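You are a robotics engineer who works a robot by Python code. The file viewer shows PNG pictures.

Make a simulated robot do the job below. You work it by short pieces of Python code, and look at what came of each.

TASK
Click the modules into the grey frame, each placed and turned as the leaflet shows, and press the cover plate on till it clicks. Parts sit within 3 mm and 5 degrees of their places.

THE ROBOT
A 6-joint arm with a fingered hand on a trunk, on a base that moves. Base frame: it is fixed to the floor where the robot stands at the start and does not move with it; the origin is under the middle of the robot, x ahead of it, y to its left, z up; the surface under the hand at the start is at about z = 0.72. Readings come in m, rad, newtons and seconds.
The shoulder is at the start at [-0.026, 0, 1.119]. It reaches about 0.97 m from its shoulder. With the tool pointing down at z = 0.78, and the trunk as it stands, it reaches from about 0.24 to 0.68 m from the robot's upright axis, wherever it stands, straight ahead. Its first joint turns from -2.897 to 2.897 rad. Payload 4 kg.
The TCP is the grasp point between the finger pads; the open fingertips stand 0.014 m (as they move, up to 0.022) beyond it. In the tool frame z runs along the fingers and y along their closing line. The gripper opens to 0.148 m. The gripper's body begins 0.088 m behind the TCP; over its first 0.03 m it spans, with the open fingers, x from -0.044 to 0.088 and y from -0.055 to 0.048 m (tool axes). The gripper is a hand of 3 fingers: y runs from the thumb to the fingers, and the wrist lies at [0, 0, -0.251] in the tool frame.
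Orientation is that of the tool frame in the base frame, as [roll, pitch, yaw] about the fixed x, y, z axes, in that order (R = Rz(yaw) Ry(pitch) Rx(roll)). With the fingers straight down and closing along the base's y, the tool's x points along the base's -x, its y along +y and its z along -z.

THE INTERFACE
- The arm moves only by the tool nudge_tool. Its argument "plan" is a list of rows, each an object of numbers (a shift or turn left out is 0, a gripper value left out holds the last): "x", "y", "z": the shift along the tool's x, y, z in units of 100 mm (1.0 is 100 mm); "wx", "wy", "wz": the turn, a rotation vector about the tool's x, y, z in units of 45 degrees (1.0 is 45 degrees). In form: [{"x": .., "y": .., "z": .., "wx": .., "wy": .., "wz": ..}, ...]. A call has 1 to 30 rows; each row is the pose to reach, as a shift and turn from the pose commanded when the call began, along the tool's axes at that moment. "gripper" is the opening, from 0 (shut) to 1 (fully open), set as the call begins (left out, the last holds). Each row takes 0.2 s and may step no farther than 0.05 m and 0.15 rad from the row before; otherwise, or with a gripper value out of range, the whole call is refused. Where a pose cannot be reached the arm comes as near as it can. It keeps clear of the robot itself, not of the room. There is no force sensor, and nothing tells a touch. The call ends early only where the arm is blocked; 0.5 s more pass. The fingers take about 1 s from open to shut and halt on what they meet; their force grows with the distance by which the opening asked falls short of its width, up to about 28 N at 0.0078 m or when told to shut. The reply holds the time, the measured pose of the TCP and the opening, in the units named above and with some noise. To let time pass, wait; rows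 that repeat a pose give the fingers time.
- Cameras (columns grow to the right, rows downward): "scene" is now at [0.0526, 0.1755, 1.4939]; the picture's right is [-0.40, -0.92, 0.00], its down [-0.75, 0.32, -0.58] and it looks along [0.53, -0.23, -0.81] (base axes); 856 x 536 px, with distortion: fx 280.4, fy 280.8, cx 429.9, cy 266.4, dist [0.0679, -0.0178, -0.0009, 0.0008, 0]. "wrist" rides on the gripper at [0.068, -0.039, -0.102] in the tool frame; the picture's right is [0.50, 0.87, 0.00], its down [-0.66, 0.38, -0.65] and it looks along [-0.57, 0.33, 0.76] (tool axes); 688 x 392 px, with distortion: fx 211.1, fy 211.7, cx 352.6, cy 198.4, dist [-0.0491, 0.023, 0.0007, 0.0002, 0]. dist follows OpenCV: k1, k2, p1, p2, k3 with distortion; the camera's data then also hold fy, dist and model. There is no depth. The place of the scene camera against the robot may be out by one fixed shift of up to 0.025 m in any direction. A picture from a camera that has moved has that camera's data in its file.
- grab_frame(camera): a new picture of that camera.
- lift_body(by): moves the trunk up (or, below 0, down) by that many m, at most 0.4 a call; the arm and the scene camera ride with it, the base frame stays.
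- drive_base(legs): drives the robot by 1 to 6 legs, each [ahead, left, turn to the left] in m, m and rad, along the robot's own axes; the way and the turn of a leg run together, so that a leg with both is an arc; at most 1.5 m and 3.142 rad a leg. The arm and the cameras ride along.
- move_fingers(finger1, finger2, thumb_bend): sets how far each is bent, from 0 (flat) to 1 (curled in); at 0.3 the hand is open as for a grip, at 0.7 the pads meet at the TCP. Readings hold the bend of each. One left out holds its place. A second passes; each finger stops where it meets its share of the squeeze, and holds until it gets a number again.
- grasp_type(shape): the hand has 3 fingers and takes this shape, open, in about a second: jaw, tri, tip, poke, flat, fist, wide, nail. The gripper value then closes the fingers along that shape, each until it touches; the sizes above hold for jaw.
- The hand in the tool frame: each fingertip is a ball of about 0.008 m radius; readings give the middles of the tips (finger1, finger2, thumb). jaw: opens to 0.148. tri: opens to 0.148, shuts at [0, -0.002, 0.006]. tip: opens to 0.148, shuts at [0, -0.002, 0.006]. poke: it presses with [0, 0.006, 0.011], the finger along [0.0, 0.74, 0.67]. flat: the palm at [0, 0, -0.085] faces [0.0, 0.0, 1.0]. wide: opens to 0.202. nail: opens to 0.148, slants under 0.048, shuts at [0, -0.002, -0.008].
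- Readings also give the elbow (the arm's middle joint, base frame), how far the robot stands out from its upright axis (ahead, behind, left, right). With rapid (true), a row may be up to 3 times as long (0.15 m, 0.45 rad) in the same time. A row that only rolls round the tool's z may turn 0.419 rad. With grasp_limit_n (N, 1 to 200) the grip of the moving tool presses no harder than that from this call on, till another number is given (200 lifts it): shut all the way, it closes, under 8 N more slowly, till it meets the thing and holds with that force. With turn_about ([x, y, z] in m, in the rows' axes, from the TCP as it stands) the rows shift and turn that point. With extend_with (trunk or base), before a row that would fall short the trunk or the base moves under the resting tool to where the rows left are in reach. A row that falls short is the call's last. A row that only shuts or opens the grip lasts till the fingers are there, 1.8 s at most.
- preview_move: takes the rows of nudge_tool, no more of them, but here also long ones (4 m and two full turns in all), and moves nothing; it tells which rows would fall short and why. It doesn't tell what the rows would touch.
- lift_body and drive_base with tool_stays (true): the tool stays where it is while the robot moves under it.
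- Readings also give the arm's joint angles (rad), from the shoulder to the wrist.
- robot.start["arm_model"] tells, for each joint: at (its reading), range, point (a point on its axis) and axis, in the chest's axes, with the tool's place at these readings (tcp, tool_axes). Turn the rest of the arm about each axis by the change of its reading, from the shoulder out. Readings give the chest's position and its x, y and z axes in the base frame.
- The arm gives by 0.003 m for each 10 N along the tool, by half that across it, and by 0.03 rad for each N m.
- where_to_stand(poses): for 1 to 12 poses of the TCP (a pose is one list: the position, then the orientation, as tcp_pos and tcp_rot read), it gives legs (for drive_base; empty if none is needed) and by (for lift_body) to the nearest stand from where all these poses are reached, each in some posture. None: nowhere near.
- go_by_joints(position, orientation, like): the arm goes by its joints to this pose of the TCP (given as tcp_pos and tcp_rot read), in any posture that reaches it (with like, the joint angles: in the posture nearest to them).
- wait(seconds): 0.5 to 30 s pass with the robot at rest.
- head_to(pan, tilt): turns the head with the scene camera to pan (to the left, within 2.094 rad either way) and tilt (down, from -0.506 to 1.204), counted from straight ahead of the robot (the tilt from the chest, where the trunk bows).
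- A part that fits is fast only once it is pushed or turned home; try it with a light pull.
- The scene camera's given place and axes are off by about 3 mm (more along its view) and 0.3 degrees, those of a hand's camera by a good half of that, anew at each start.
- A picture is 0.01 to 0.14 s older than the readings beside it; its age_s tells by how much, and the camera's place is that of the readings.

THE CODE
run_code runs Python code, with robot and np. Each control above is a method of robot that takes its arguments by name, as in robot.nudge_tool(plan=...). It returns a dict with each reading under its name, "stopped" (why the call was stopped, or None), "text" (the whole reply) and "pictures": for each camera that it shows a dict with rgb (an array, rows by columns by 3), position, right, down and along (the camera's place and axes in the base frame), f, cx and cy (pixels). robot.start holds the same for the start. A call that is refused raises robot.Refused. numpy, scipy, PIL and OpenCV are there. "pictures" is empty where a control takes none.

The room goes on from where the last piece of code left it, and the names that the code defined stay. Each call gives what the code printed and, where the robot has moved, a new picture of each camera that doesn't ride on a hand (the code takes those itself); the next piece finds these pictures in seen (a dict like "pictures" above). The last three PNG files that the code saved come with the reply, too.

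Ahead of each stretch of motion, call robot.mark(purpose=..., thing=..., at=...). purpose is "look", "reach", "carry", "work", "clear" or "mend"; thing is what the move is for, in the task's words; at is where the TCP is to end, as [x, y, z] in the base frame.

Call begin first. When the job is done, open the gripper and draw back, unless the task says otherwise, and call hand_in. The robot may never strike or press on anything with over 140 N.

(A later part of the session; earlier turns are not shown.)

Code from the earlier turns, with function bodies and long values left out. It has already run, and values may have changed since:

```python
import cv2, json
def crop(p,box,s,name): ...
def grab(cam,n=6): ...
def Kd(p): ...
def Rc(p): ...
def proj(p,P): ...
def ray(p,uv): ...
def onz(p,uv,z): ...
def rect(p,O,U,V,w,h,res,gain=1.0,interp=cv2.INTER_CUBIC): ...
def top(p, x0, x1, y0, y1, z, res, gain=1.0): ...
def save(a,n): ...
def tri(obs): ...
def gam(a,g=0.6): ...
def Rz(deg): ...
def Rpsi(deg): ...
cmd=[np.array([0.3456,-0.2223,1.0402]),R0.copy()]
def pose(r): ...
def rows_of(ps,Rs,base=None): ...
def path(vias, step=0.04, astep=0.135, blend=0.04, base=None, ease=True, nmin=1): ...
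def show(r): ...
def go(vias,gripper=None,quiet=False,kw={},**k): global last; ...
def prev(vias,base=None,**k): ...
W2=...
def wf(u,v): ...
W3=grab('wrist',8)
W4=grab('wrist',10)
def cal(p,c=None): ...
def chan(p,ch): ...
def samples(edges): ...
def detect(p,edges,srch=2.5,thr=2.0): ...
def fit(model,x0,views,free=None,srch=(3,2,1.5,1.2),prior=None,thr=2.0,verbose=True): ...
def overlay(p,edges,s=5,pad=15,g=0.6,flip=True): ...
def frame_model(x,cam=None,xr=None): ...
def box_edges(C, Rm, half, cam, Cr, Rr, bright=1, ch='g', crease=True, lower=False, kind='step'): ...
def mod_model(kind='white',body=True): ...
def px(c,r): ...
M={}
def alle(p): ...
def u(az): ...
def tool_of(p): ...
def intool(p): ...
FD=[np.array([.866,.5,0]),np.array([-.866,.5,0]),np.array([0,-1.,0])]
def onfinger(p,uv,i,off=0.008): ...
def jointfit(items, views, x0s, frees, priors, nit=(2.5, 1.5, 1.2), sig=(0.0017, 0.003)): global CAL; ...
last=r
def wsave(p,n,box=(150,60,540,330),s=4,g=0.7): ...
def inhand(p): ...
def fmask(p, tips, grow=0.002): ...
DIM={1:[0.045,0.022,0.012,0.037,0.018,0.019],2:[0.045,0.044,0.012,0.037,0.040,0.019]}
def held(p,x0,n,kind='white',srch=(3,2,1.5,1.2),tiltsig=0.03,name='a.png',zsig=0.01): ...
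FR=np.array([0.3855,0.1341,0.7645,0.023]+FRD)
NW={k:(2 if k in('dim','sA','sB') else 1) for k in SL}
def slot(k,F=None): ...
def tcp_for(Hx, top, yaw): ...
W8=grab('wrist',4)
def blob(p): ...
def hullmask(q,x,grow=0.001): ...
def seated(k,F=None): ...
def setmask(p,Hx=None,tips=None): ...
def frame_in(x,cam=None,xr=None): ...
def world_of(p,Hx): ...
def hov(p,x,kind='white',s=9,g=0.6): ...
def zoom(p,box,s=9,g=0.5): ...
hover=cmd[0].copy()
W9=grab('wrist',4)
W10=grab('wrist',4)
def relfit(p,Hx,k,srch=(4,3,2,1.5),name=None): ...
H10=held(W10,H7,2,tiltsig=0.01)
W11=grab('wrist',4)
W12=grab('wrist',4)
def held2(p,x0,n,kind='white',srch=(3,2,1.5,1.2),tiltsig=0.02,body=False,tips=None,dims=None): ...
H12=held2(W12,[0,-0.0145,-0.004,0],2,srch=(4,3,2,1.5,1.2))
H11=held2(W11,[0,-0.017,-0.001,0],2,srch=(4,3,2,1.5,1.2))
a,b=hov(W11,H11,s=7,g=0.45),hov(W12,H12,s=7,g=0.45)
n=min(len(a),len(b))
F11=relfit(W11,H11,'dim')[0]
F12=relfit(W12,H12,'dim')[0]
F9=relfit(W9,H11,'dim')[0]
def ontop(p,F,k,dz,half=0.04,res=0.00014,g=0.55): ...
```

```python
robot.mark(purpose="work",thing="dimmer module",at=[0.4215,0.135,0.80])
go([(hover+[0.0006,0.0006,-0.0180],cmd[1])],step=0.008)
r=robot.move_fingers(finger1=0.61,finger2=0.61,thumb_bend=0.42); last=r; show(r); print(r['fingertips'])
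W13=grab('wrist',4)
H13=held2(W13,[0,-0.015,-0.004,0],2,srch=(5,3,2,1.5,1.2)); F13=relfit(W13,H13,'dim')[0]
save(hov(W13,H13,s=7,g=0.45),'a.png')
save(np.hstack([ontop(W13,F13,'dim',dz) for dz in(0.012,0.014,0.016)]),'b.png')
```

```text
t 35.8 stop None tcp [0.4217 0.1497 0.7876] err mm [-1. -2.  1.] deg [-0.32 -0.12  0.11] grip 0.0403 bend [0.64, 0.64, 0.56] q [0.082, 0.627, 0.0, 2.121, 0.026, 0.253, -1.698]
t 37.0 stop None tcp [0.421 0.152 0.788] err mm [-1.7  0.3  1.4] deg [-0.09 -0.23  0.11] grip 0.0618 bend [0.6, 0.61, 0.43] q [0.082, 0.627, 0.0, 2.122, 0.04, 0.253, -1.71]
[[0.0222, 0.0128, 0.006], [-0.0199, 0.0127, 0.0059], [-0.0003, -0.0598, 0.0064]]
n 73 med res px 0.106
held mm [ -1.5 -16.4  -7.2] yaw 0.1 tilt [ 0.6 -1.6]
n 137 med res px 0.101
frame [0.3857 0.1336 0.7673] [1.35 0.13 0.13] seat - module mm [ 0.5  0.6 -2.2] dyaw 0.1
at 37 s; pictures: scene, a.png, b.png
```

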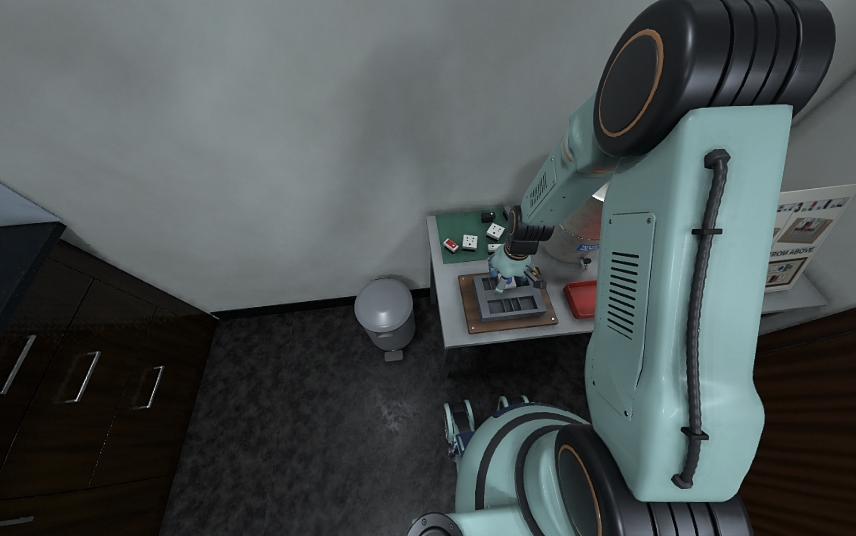

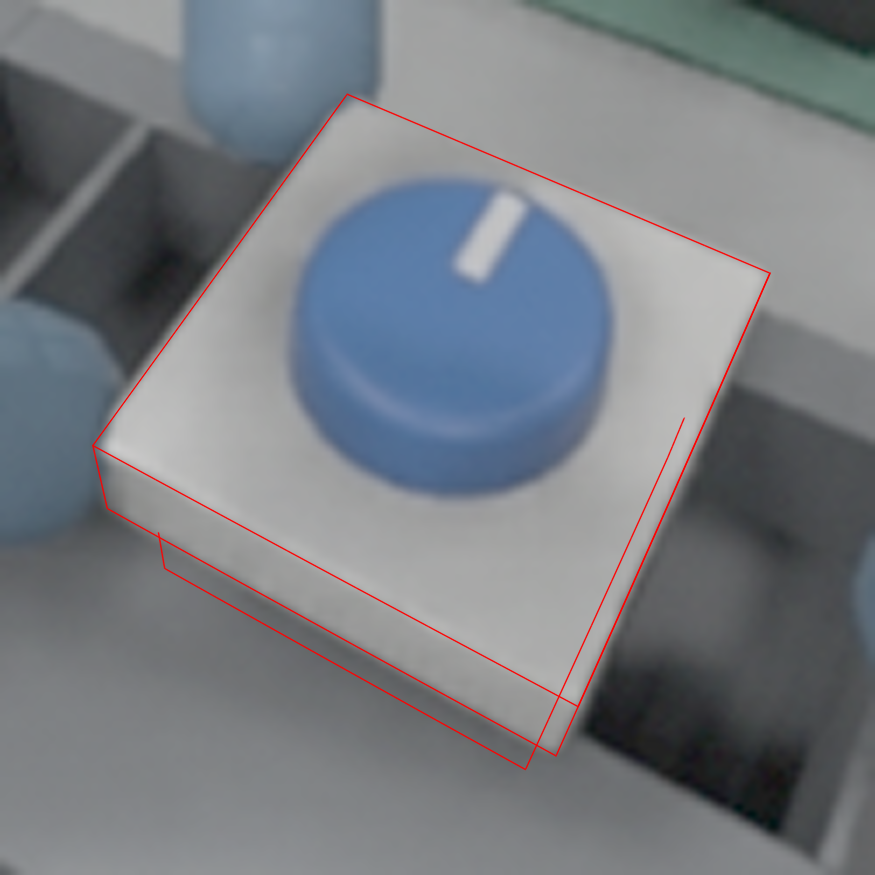

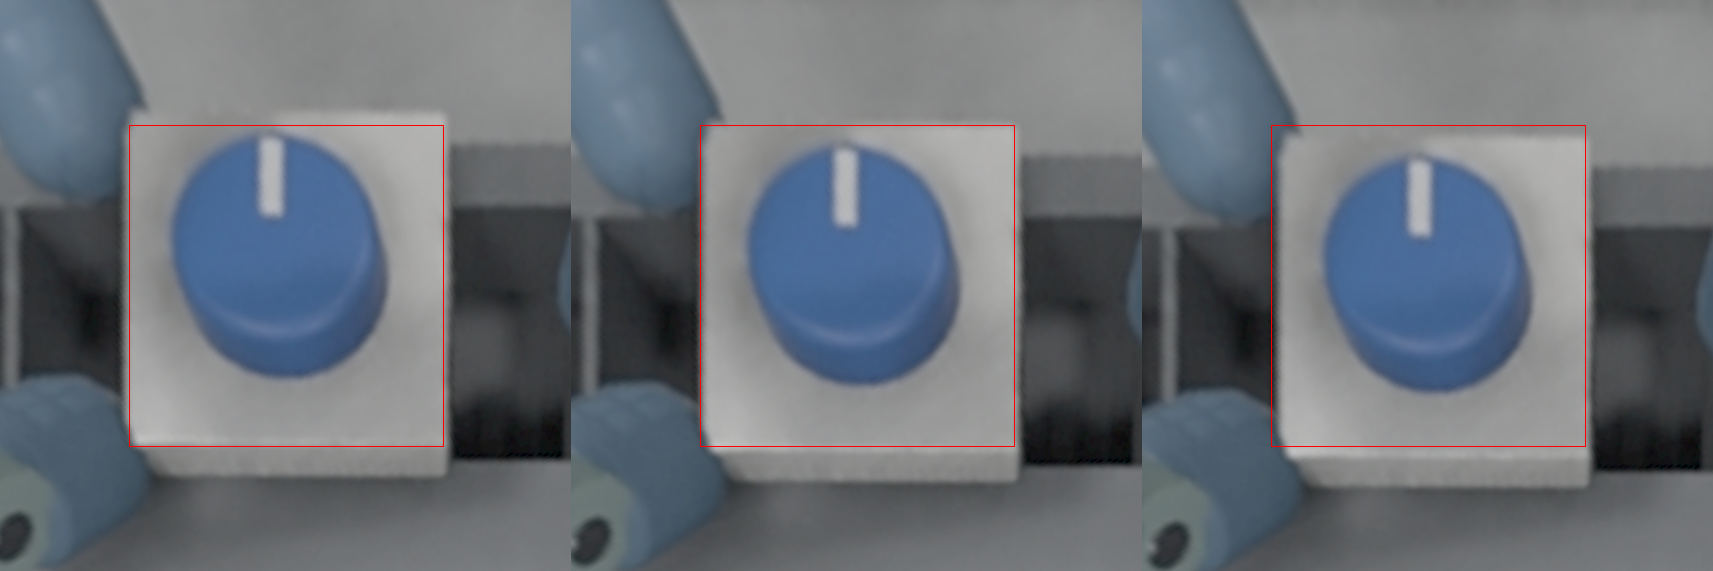

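```python
FR[2]=0.7665
c=slot('dim')+[0,0.0005,0]
go([(np.array([cmd[0][0],cmd[0][1]-0.002,0.818]),cmd[1])],step=0.025)
go([(np.array([c[0],c[1],0.816]),cmd[1])],gripper=0.0,nmin=4)
print(last['fingertips'])
W14=grab('wrist',2)
go([(np.array([c[0],c[1],0.797]),cmd[1])],step=0.004)
print(last['fingertips'])
W15=grab('wrist',4)
setmask(W14);setmask(W15)
def relf(p,k,tips=None,Hx=None):
    setmask(p,Hx,tips); p['mask']|=hullmask(p,seated(k),0.002)
    F=fit(frame_in,list(FR)+[0,0],[p],free=[0,1,2,3,10,11],srch=(4,3,2,1.5),prior=[.003,.003,.003,.01]+[1]*6+[.002,.002],thr=1.2,verbose=False); print('frame',np.round(F[:3],4),np.round(np.degrees(F[[3,10,11]]),2)); return F
F14=relf(W14,'dim');F15=relf(W15,'dim')
save(np.vstack([np.hstack([ontop(p,F,'dim',dz) for p,F in((W13,F13),(W14,F14),(W15,F15))]) for dz in(0.012,0.014)]),'b.png')
wsave(W15,'a.png',s=3)
```

```text
t 38.0 stop None tcp [0.4234 0.1498 0.8181] err mm [0.7 0.1 0.1] deg [-0.09 -0.23  0.11] grip 0.0602 bend [0.61, 0.61, 0.43] q [0.086, 0.548, 0.0, 2.135, 0.033, 0.318, -1.709]
t 39.3 stop None tcp [0.4227 0.136  0.8173] err mm [1.3 0.8 1.3] deg [-0.09 -0.23  0.11] grip 0.0327 bend [0.69, 0.69, 0.52] q [0.12, 0.553, 0.0, 2.133, 0.051, 0.316, -1.758]
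[[0.0082, 0.0051, 0.006], [-0.0067, 0.004, 0.0069], [0.0002, -0.0416, 0.0063]]
t 41.0 stop None tcp [0.4225 0.1368 0.8072] err mm [ 1.1  1.6 10.2] deg [ 0.1  -0.46  0.17] grip 0.0004 bend [0.7, 0.7, 0.69] q [0.122, 0.581, 0.0, 2.128, 0.07, 0.291, -1.778]
[[0.007, 0.0017, 0.0067], [-0.0063, 0.0009, 0.0069], [0.0001, -0.0122, 0.0057]]
frame [0.3859 0.1338 0.7661] [ 1.32  0.02 -0.06]
frame [0.3853 0.1331 0.7665] [ 1.38 -0.01  0.22]
at 41 s; pictures: scene, b.png, a.png
```

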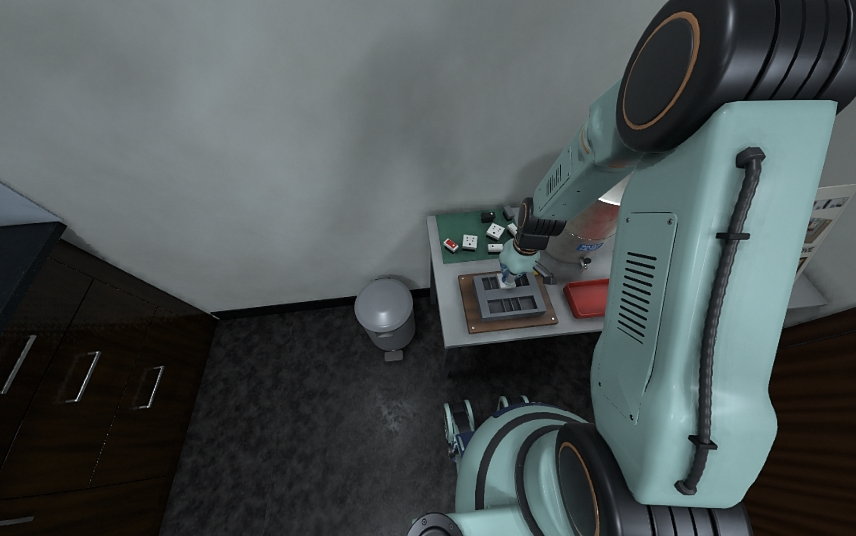

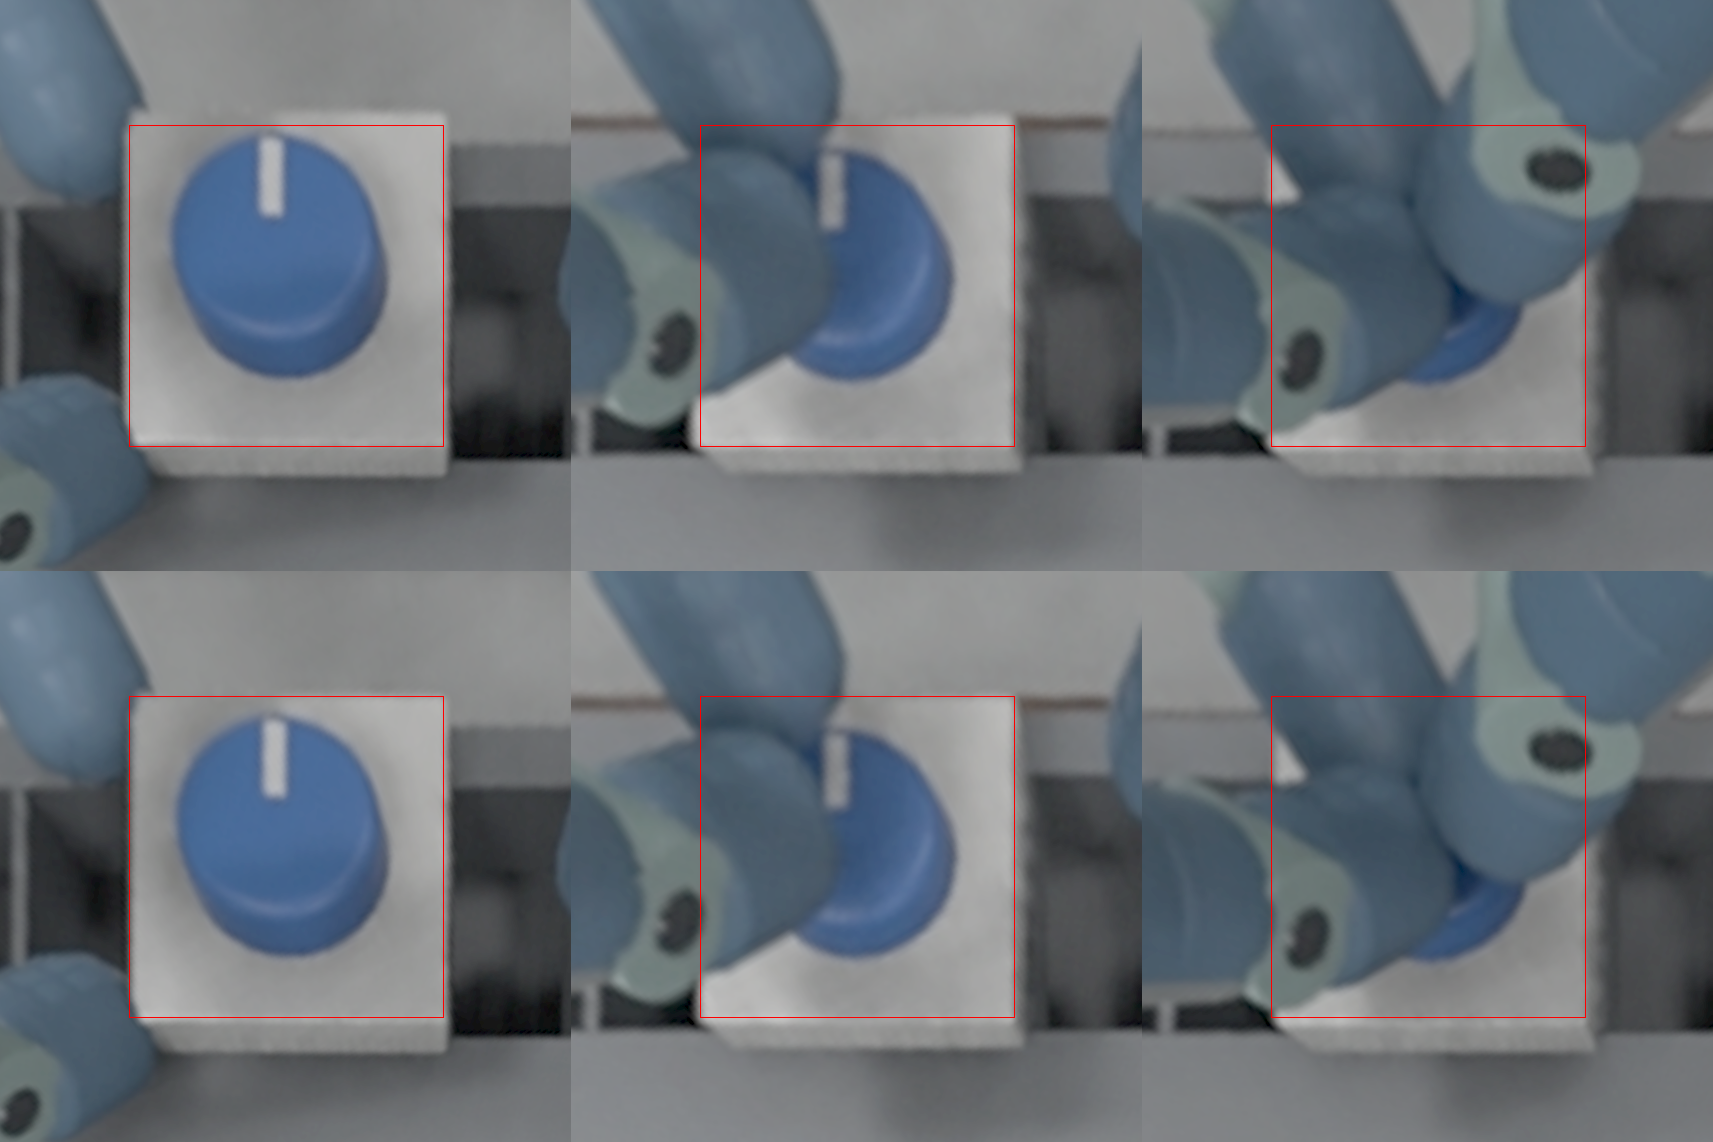

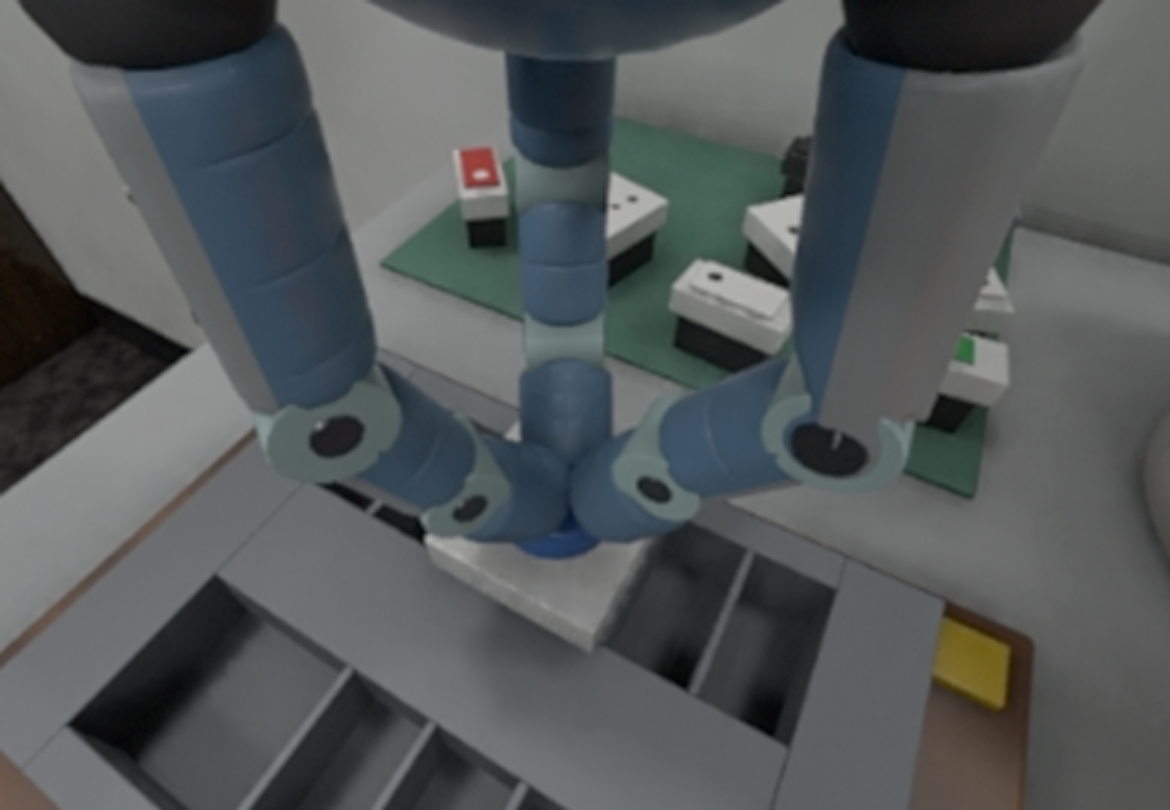

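```python
go([(np.array([c[0],c[1],0.790]),cmd[1])],step=0.004)
print(last['fingertips'])
W16=grab('wrist',4)
F16=relf(W16,'dim')
save(np.vstack([np.hstack([ontop(p,F,'dim',dz) for p,F in((W14,F14),(W15,F15),(W16,F16))]) for dz in(0.0,)]),'b.png')
print([tool_of(p)[0][2]-F[2] for p,F in((W14,F14),(W15,F15),(W16,F16))])
```

```text
t 42.0 stop None tcp [0.4222 0.1345 0.8039] err mm [ 0.8 -0.7 13.9] deg [-0.2  -0.52 -0.01] grip 0.0004 bend [0.72, 0.72, 0.69] q [0.122, 0.588, 0.0, 2.124, 0.052, 0.283, -1.761]
[[0.0047, 0.0015, 0.0048], [-0.0043, 0.0013, 0.0049], [-0.0005, -0.0075, 0.006]]
frame [0.3851 0.1339 0.7661] [1.42 0.07 0.15]
[np.float64(0.05044208972788178), np.float64(0.04013561790266906), np.float64(0.038119266036775956)]
at 42 s; pictures: scene, b.png
```

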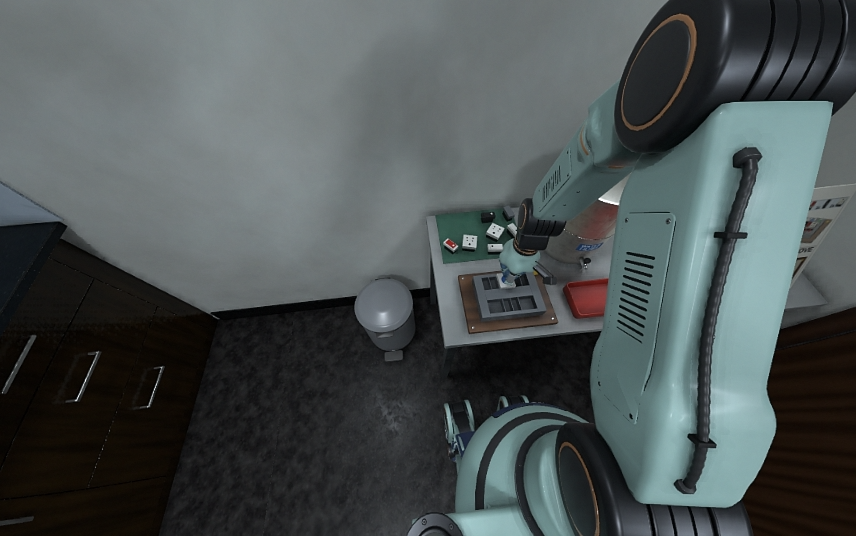

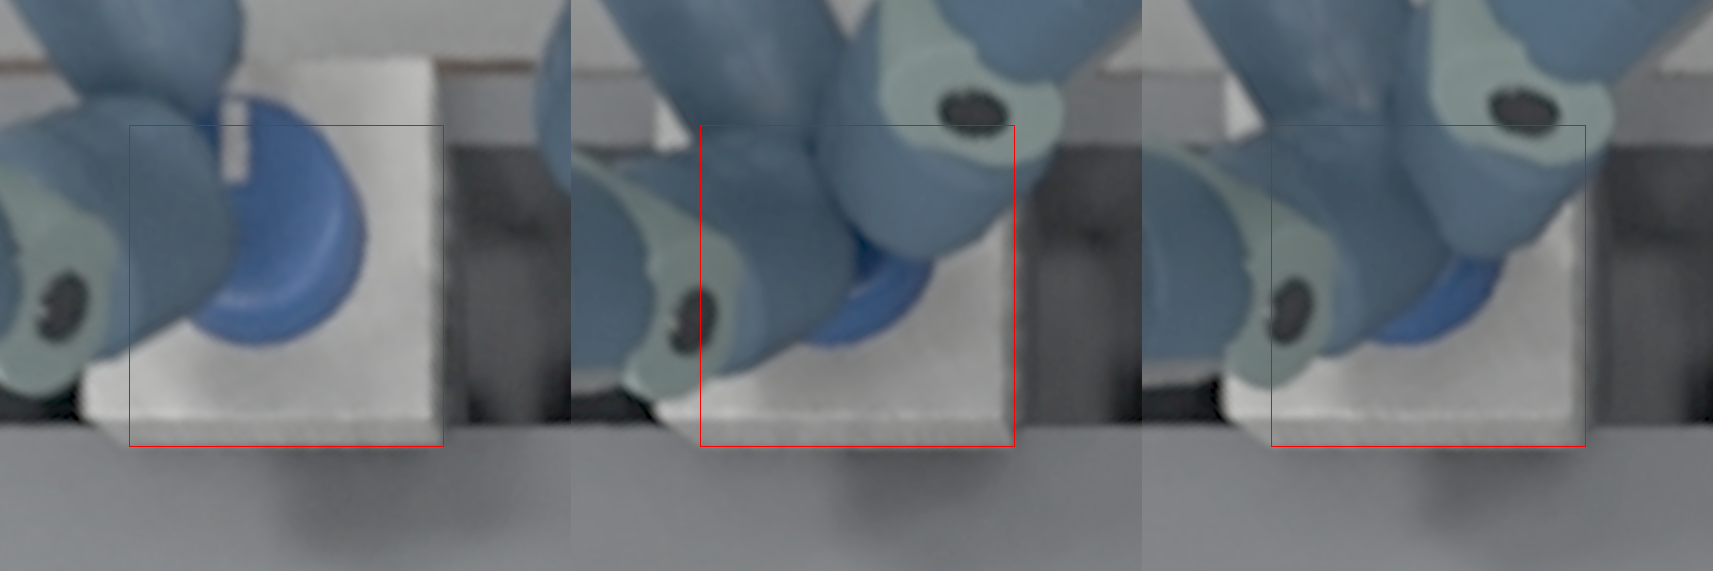

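```python
go([(np.array([c[0],c[1],0.813]),cmd[1])],step=0.012,quiet=True)
go([(np.array([c[0],c[1],0.811]),cmd[1])],gripper=0.56,nmin=3,quiet=True)
go([(np.array([c[0],c[1],0.785]),cmd[1])],step=0.012); print(last['fingertips'])
W17=grab('wrist',4); F17=relf(W17,'dim')
go([(cmd[0],cmd[1])],gripper=0.0,kw=dict(grasp_limit_n=8),nmin=1); print(last['fingertips'])
W18=grab('wrist',4); F18=relf(W18,'dim')
go([(cmd[0]+[0,0,0.005],cmd[1])],step=0.002); print(last['fingertips'])
W19=grab('wrist',4); F19=relf(W19,'dim')
save(np.vstack([np.hstack([ontop(p,F,'dim',dz) for p,F in((W17,F17),(W18,F18),(W19,F19))]) for dz in(0.0,0.012)]),'b.png')
print([tool_of(p)[0][2]-F[2] for p,F in((W17,F17),(W18,F18),(W19,F19))])
```

```text
t 45.0 stop None tcp [0.423  0.1362 0.7849] err mm [ 1.6  1.  -0.1] deg [-0.03 -0.06  0.16] grip 0.082 bend [0.48, 0.48, 0.48] q [0.12, 0.634, 0.0, 2.117, 0.061, 0.251, -1.77]
[[0.044, 0.0245, 0.0055], [-0.0417, 0.0245, 0.0066], [0.0003, -0.0494, 0.0061]]
frame [0.3858 0.1344 0.7674] [1.35 0.11 0.09]
t 47.2 stop None tcp [0.4227 0.136  0.7847] err mm [ 1.3  0.8 -0.3] deg [-0.03 -0.06  0.16] grip 0.0426 bend [0.58, 0.56, 0.6] q [0.12, 0.634, 0.0, 2.117, 0.061, 0.251, -1.77]
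[[0.0266, 0.0155, 0.0057], [-0.0292, 0.0162, 0.0063], [0.0003, -0.0257, 0.0055]]
frame [0.3857 0.1343 0.7673] [1.36 0.1  0.04]
t 48.3 stop None tcp [0.4218 0.1366 0.7902] err mm [0.4 1.4 0.2] deg [-0.03 -0.17  0.16] grip 0.0428 bend [0.58, 0.56, 0.6] q [0.12, 0.621, 0.0, 2.121, 0.059, 0.26, -1.768]
[[0.0266, 0.0155, 0.0057], [-0.0292, 0.0162, 0.0063], [0.0003, -0.0257, 0.0055]]
frame [0.385  0.1332 0.7671] [1.34 0.05 0.13]
[np.float64(0.018987857632121963), np.float64(0.018821755625938685), np.float64(0.02397488525442082)]
at 48 s; pictures: scene, b.png
```

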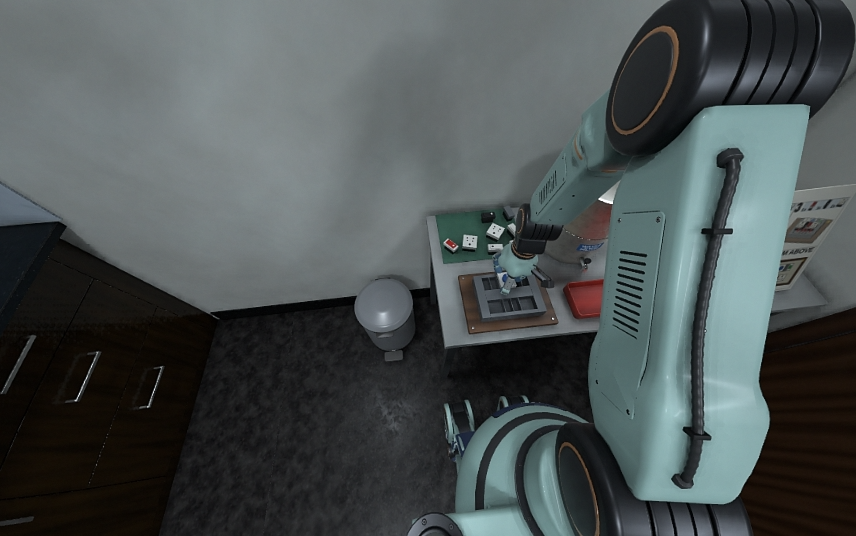

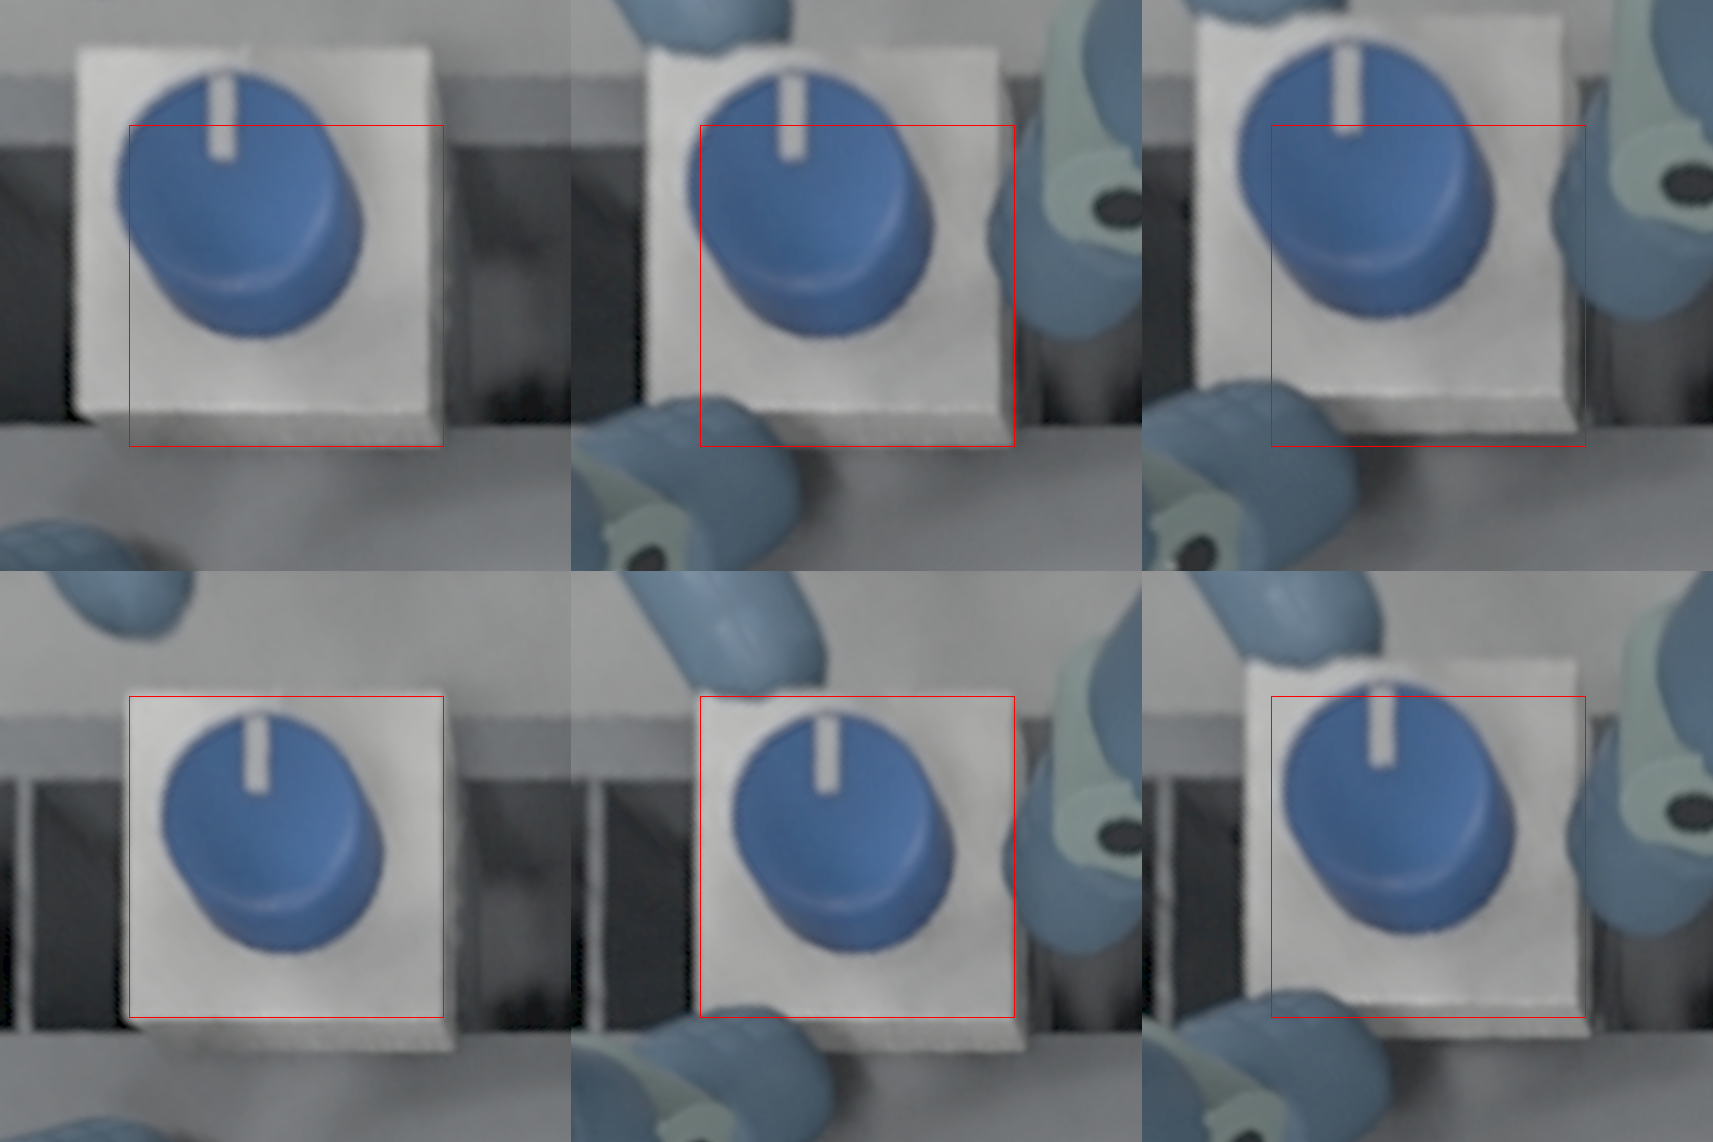

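```python
robot.mark(purpose="mend",thing="dimmer module",at=[c[0],c[1],0.785])
H18=held2(W18,[0,0,-0.006,0],2,srch=(4,3,2,1.5,1.2)); H19=held2(W19,H18,2)
def state(k,Hx,tag='',kind='white'):
    p=grab('wrist',3); Hh=held2(p,Hx,NW[k],kind,tiltsig=0.01); F,d,dy=relfit(p,Hh,k)
    print(tag,'cmd over frame',round((cmd[0][2]-FR[2])*1000,1),'hand over frame',round((tool_of(p)[0][2]-F[2])*1000,1),'module over seat',round(-d[2]*1000,1)); return p,Hh,F
go([(np.array([c[0],c[1],0.807]),cmd[1])],step=0.01,quiet=True)
go([(np.array([c[0],c[1],0.788]),cmd[1])],step=0.006)
A1=state('dim',H19)
go([(np.array([c[0],c[1],0.785]),cmd[1])],step=0.003)
A2=state('dim',H19)
go([(np.array([c[0],c[1],0.781]),cmd[1])],step=0.002)
A3=state('dim',H19)
save(np.hstack([ontop(p,F,'dim',0.012) for p,_,F in(A1,A2,A3)]),'b.png')
```

```text
n 58 med res px 0.114
held mm [-0.2  1.  -6. ] yaw 0.1 tilt [ 0.2 -1. ]
n 57 med res px 0.113
held mm [-0.2  1.2 -6. ] yaw 0.1 tilt [-0.1 -1.2]
t 50.6 stop None tcp [0.4223 0.1347 0.7873] err mm [ 0.9 -0.5 -0.7] deg [-0.03 -0.06  0.16] grip 0.0429 bend [0.58, 0.56, 0.6] q [0.12, 0.627, 0.0, 2.119, 0.061, 0.257, -1.77]
n 56 med res px 0.111
held mm [-0.   1.8 -6. ] yaw -0.2 tilt [-0.6 -1.2]
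n 151 med res px 0.1
frame [0.3856 0.1339 0.7667] [ 1.3   0.11 -0.01] seat - module mm [ 0.4 -0.6 -4. ] dyaw 0.4
 cmd over frame 21.5 hand over frame 22.0 module over seat 4.0
t 51.1 stop None tcp [0.4223 0.1353 0.7862] err mm [0.9 0.1 1.2] deg [-0.03 -0.17  0.16] grip 0.043 bend [0.58, 0.56, 0.6] q [0.12, 0.632, 0.0, 2.117, 0.063, 0.251, -1.772]
n 56 med res px 0.108
held mm [-0.1  1.8 -5.8] yaw -0.0 tilt [-0.4 -1. ]
n 153 med res px 0.097
frame [0.3855 0.1349 0.7667] [ 1.38  0.05 -0.02] seat - module mm [ 0.2 -0.5 -1.7] dyaw 0.2
 cmd over frame 18.5 hand over frame 19.5 module over seat 1.7
t 51.8 stop None tcp [0.4212 0.1345 0.7852] err mm [-0.2 -0.7  4.2] deg [ 0.09 -0.17  0.05] grip 0.0435 bend [0.58, 0.56, 0.6] q [0.122, 0.637, 0.0, 2.115, 0.07, 0.25, -1.778]
n 57 med res px 0.102
held mm [-0.3  1.7 -5.2] yaw -0.1 tilt [-0.  -1.3]
n 151 med res px 0.103
frame [0.3846 0.1347 0.7674] [1.35 0.21 0.03] seat - module mm [ 0.5  0.  -0.8] dyaw 0.4
 cmd over frame 14.5 hand over frame 18.0 module over seat 0.8
at 52 s; pictures: scene, b.png
```

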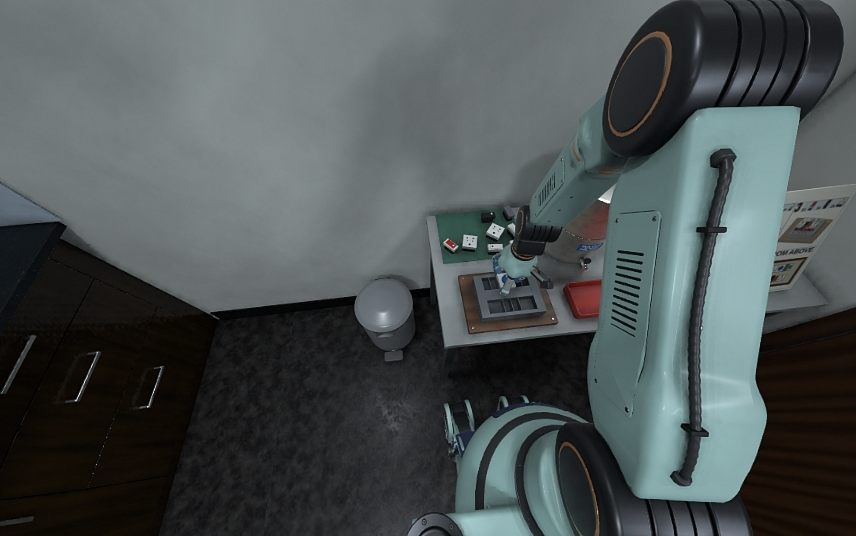

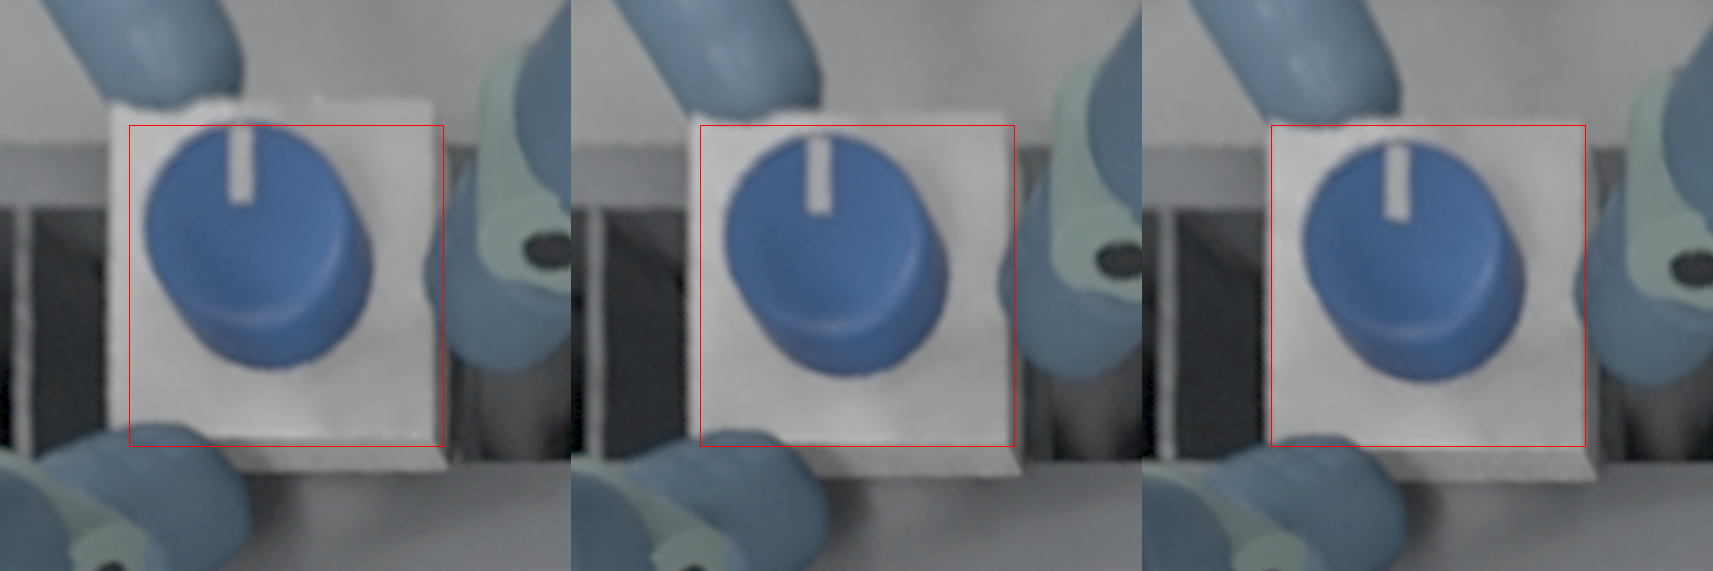

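```python
go([(np.array([c[0],c[1],0.7785]),cmd[1])],step=0.002)
A4=state('dim',A3[1])
go([(np.array([c[0],c[1],0.7862]),cmd[1])],step=0.003)
A5=state('dim',A3[1])
save(np.hstack([ontop(p,F,'dim',0.012) for p,_,F in(A3,A4,A5)]),'b.png')
```

```text
t 52.5 stop None tcp [0.4213 0.1347 0.7848] err mm [-0.1 -0.5  6.3] deg [ 0.1  -0.23 -0.12] grip 0.0441 bend [0.58, 0.57, 0.6] q [0.122, 0.639, 0.0, 2.114, 0.077, 0.251, -1.785]
n 56 med res px 0.105
held mm [-0.4  1.4 -4.8] yaw 0.1 tilt [-0.1 -1.1]
n 151 med res px 0.102
frame [0.3846 0.1347 0.7674] [1.36 0.11 0.04] seat - module mm [ 0.4  0.  -0.7] dyaw 0.3
 cmd over frame 12.0 hand over frame 17.5 module over seat 0.7
t 53.7 stop None tcp [0.4223 0.1352 0.7863] err mm [0.9 0.  0.1] deg [-0.15 -0.17  0.05] grip 0.0439 bend [0.58, 0.56, 0.6] q [0.122, 0.634, 0.0, 2.117, 0.063, 0.251, -1.772]
n 57 med res px 0.107
held mm [-0.4  1.6 -5.9] yaw -0.1 tilt [ 0.1 -1.2]
n 153 med res px 0.101
frame [0.3848 0.1342 0.768 ] [1.43 0.03 0.08] seat - module mm [ 0.4 -0.  -0.7] dyaw 0.3
 cmd over frame 19.7 hand over frame 18.7 module over seat 0.7
at 54 s; pictures: scene, b.png
```

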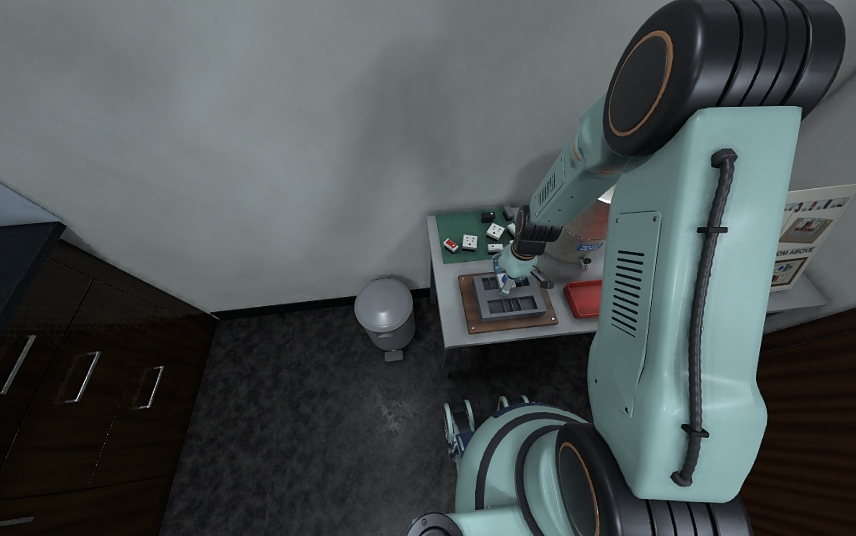

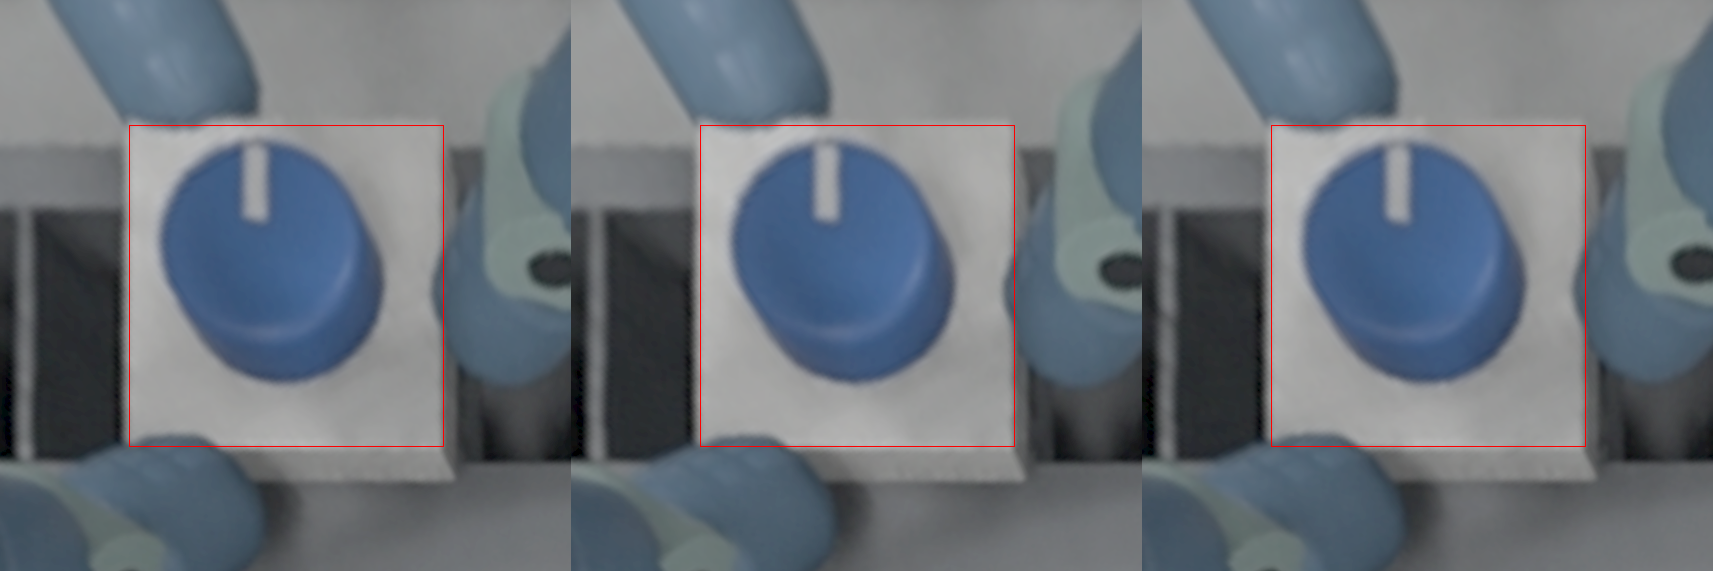

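```python
def w3(a,b): return (687.5-(150+(a+.5)/3), 391.5-(60+(b+.5)/3))
def onfinger2(uv,i,off=0.009):
    q=cal(intool(W15)); n=np.cross([0,0,1],FD[i]); n*=np.sign(n@q['position']); v=ray(q,uv)[0]
    X=q['position']+v*(off-n@q['position'])/(n@v); return np.round([X@FD[i],X[2]],4)
print('closed f1',onfinger2(w3(335,437),0),onfinger2(w3(470,508),0),'th',onfinger2(w3(830,455),2),onfinger2(w3(654,490),2))
print('b.62',onfinger2(wf(451,428),0),onfinger2(wf(551,481),0),'b.43',onfinger2(wf(1028,443),2),onfinger2(wf(895,510),2))
placed=['dim']
# refit loose modules with fixed sizes
for p in (W3,W4): p.pop('mask',None)
W4['mask']=fmask(W4,[[0.0584,0.0346,0.0057],[-0.0584,0.0342,0.006],[0.0005,-0.067,0.0061]])
KIND={'grey':'grey','black':'black'}
for k in M:
    if k=='dim': continue
    M[k][2]=0.7532; M[k][4:]=DIM[NW[k]]
    M[k]=fit(mod_model(KIND.get(k,'white')),M[k],[W3,W4],free=[0,1,3],srch=(2.5,2,1.5,1.2),thr=1.5,verbose=False); print(k,np.round(M[k][:3],4),np.round(np.degrees(M[k][3]),1))
# urn: base circle and silhouette
print(onz(cal(W4),[wf(897,400),wf(915,345),wf(905,450),wf(1030,535),wf(1100,535)],0.7215))
print(onz(cal(W3),[wf(738,430),wf(750,480),wf(790,515),wf(835,522)],0.7215))
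q=cal(W3); print(onz(q,[wf(775,228),wf(800,278),wf(860,310),wf(840,187)],0.99))
q=cal(W2); print(onz(q,[wf(355,600),wf(330,690),wf(270,780),wf(250,470)],0.99))
save(top(cal(W8),0.55,0.80,-0.15,0.15,0.7215,0.0004,1.3),'a.png')
```

```text
closed f1 [ 0.0401 -0.0348] [ 0.0235 -0.003 ] th [ 0.0468 -0.035 ] [ 0.0246 -0.0096]
b.62 [ 0.0533 -0.0382] [ 0.0406 -0.0061] b.43 [ 0.0716 -0.0463] [ 0.0636 -0.0131]
red [0.5742 0.2707 0.7532] 41.2
sA [0.58   0.2088 0.7532] 165.6
sB [0.614  0.1183 0.7532] 141.6
w1 [0.5504 0.1323 0.7532] -94.5
w2 [0.6127 0.0566 0.7532] 23.1
green [0.5612 0.0597 0.7532] 96.7
grey [0.6888 0.0557 0.7532] 12.1
black [0.6818 0.1286 0.7532] 93.9
[[ 0.59489422 -0.02822444  0.7215    ]
 [ 0.66140528 -0.06640172  0.7215    ]
 [ 0.54669279 -0.01897978  0.7215    ]
 [ 0.48364898 -0.0804188   0.7215    ]
 [ 0.48517298 -0.12615048  0.7215    ]]
[[ 0.61533037 -0.03639079  0.7215    ]
 [ 0.54773162 -0.03073733  0.7215    ]
 [ 0.50064209 -0.06011858  0.7215    ]
 [ 0.48462908 -0.10375707  0.7215    ]]
[[ 0.60320939 -0.02657079  0.99      ]
 [ 0.54189415 -0.02093769  0.99      ]
 [ 0.50645721 -0.04336129  0.99      ]
 [ 0.65934039 -0.10363382  0.99      ]]
[[ 0.54348204 -0.19889071  0.99      ]
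 [ 0.51349245 -0.18569083  0.99      ]
 [ 0.4972169  -0.16673948  0.99      ]
 [ 0.64777047 -0.16213311  0.99      ]]
at 54 s; pictures: a.png
```

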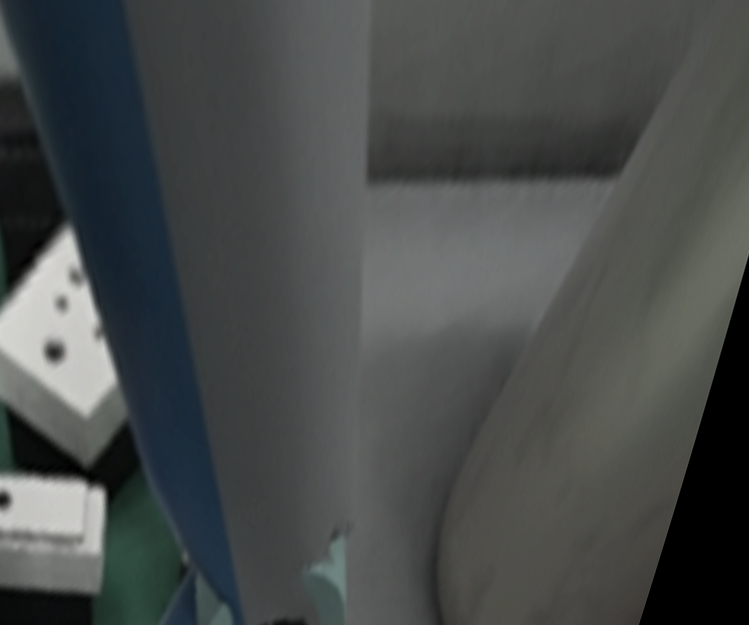

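```python
def rb(b): return 0.082-(b-0.3)*0.185
def hand_spheres(bends):
    S=[]
    for i,b in enumerate(bends):
        r=rb(b); xs=[.008,.023,.060,.067,.082]
        j2=(np.interp(r,xs,[.024,.0406,.0636,.071,.0795]),np.interp(r,xs,[-.005,-.006,-.013,-.013,-.013]))
        j1=(np.interp(r,xs,[.043,.053,.0716,.071,.068]),np.interp(r,xs,[-.035,-.038,-.046,-.047,-.045]))
        pts=[((r+.001,.0100),.009),(j2,.011),(j1,.011),((.04,-.085),.013)]
        for (a,ra),(c_,rc) in zip(pts,pts[1:]):
            for s in np.linspace(0,1,7):
                S.append(list(FD[i]*(a[0]+(c_[0]-a[0])*s)+[0,0,a[1]+(c_[1]-a[1])*s])+[ra+(rc-ra)*s])
    for z in(-.11,-.13): S.append([0,0,z,.055])
    for z in np.arange(-.16,-.29,-.03): S.append([0,0,z,.05])
    S.append([.076,-.044,-.112,.024])
    return np.array(S)
WALL=0.742
def clear(p,R,bends,skip=(),others=None):
    S=hand_spheres(bends); C=S[:,:3]@R.T+p; out={}
    obs={k:M[k] for k in M if k not in placed and k not in skip}
    obs.update({'in_'+k:np.r_[seated(k)[:2],seated(k)[2]+.0007,seated(k)[3:7]] for k in placed if k not in skip})
    for k,x in obs.items():
        L=(C-x[:3])@Rz(np.degrees(x[3])); d=np.c_[np.abs(L[:,0])-x[4]/2,np.abs(L[:,1])-x[5]/2,L[:,2]]
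        out[k]=(np.linalg.norm(np.maximum(d,0),axis=1)-S[:,3]).min()
    out['wall']=(WALL-C[:,0]-S[:,3]).min()
    d=np.c_[np.hypot(C[:,0]-.57,C[:,1]+.11)-.091,C[:,2]-1.0]; out['urn']=(np.linalg.norm(np.maximum(d,0),axis=1)-S[:,3]).min()
    return {k:round(v*1000,1) for k,v in sorted(out.items(),key=lambda t:t[1]) if v<0.025}
def gpose(k,thumb_az,off=0.0275,zt=0.0068,x=None):
    x=M[k] if x is None else x
    return x[:3]-u(thumb_az)*off+[0,0,zt],Rpsi(thumb_az+90)
B1=(0.69,0.69,0.41)
TH={k:np.degrees(M[k][3]) for k in M}
print('w1',clear(*gpose('w1',TH['w1']+180),B1))
print('green',clear(*gpose('green',TH['green']+180),B1,['w1']))
print('w2',clear(*gpose('w2',TH['w2']+180),B1,['w1','green']))
print('grey thumb far',clear(*gpose('grey',TH['grey']),B1,['w1','green','w2']))
print('grey thumb near',clear(*gpose('grey',TH['grey']+180),B1,['w1','green','w2']))
print('black',clear(*gpose('black',TH['black']+180),B1,['w1','green','w2','grey','sB']))
print('red',clear(*gpose('red',TH['red']+180),B1,['sA']))
```

```text
w1 {'w1': np.float64(1.4), 'green': np.float64(1.8), 'sA': np.float64(14.7), 'sB': np.float64(18.4)}
green {'green': np.float64(1.4), 'sB': np.float64(6.0), 'urn': np.float64(24.1), 'w2': np.float64(24.3)}
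w2 {'w2': np.float64(1.4), 'grey': np.float64(2.6), 'sB': np.float64(7.6), 'black': np.float64(24.6)}
grey thumb far {'wall': np.float64(-2.8), 'grey': np.float64(1.4), 'sB': np.float64(22.5)}
grey thumb near {'wall': np.float64(-28.7), 'grey': np.float64(1.4)}
black {'black': np.float64(1.4), 'wall': np.float64(7.1)}
red {'red': np.float64(1.4)}
at 54 s; pictures: none, as the robot has not moved
```

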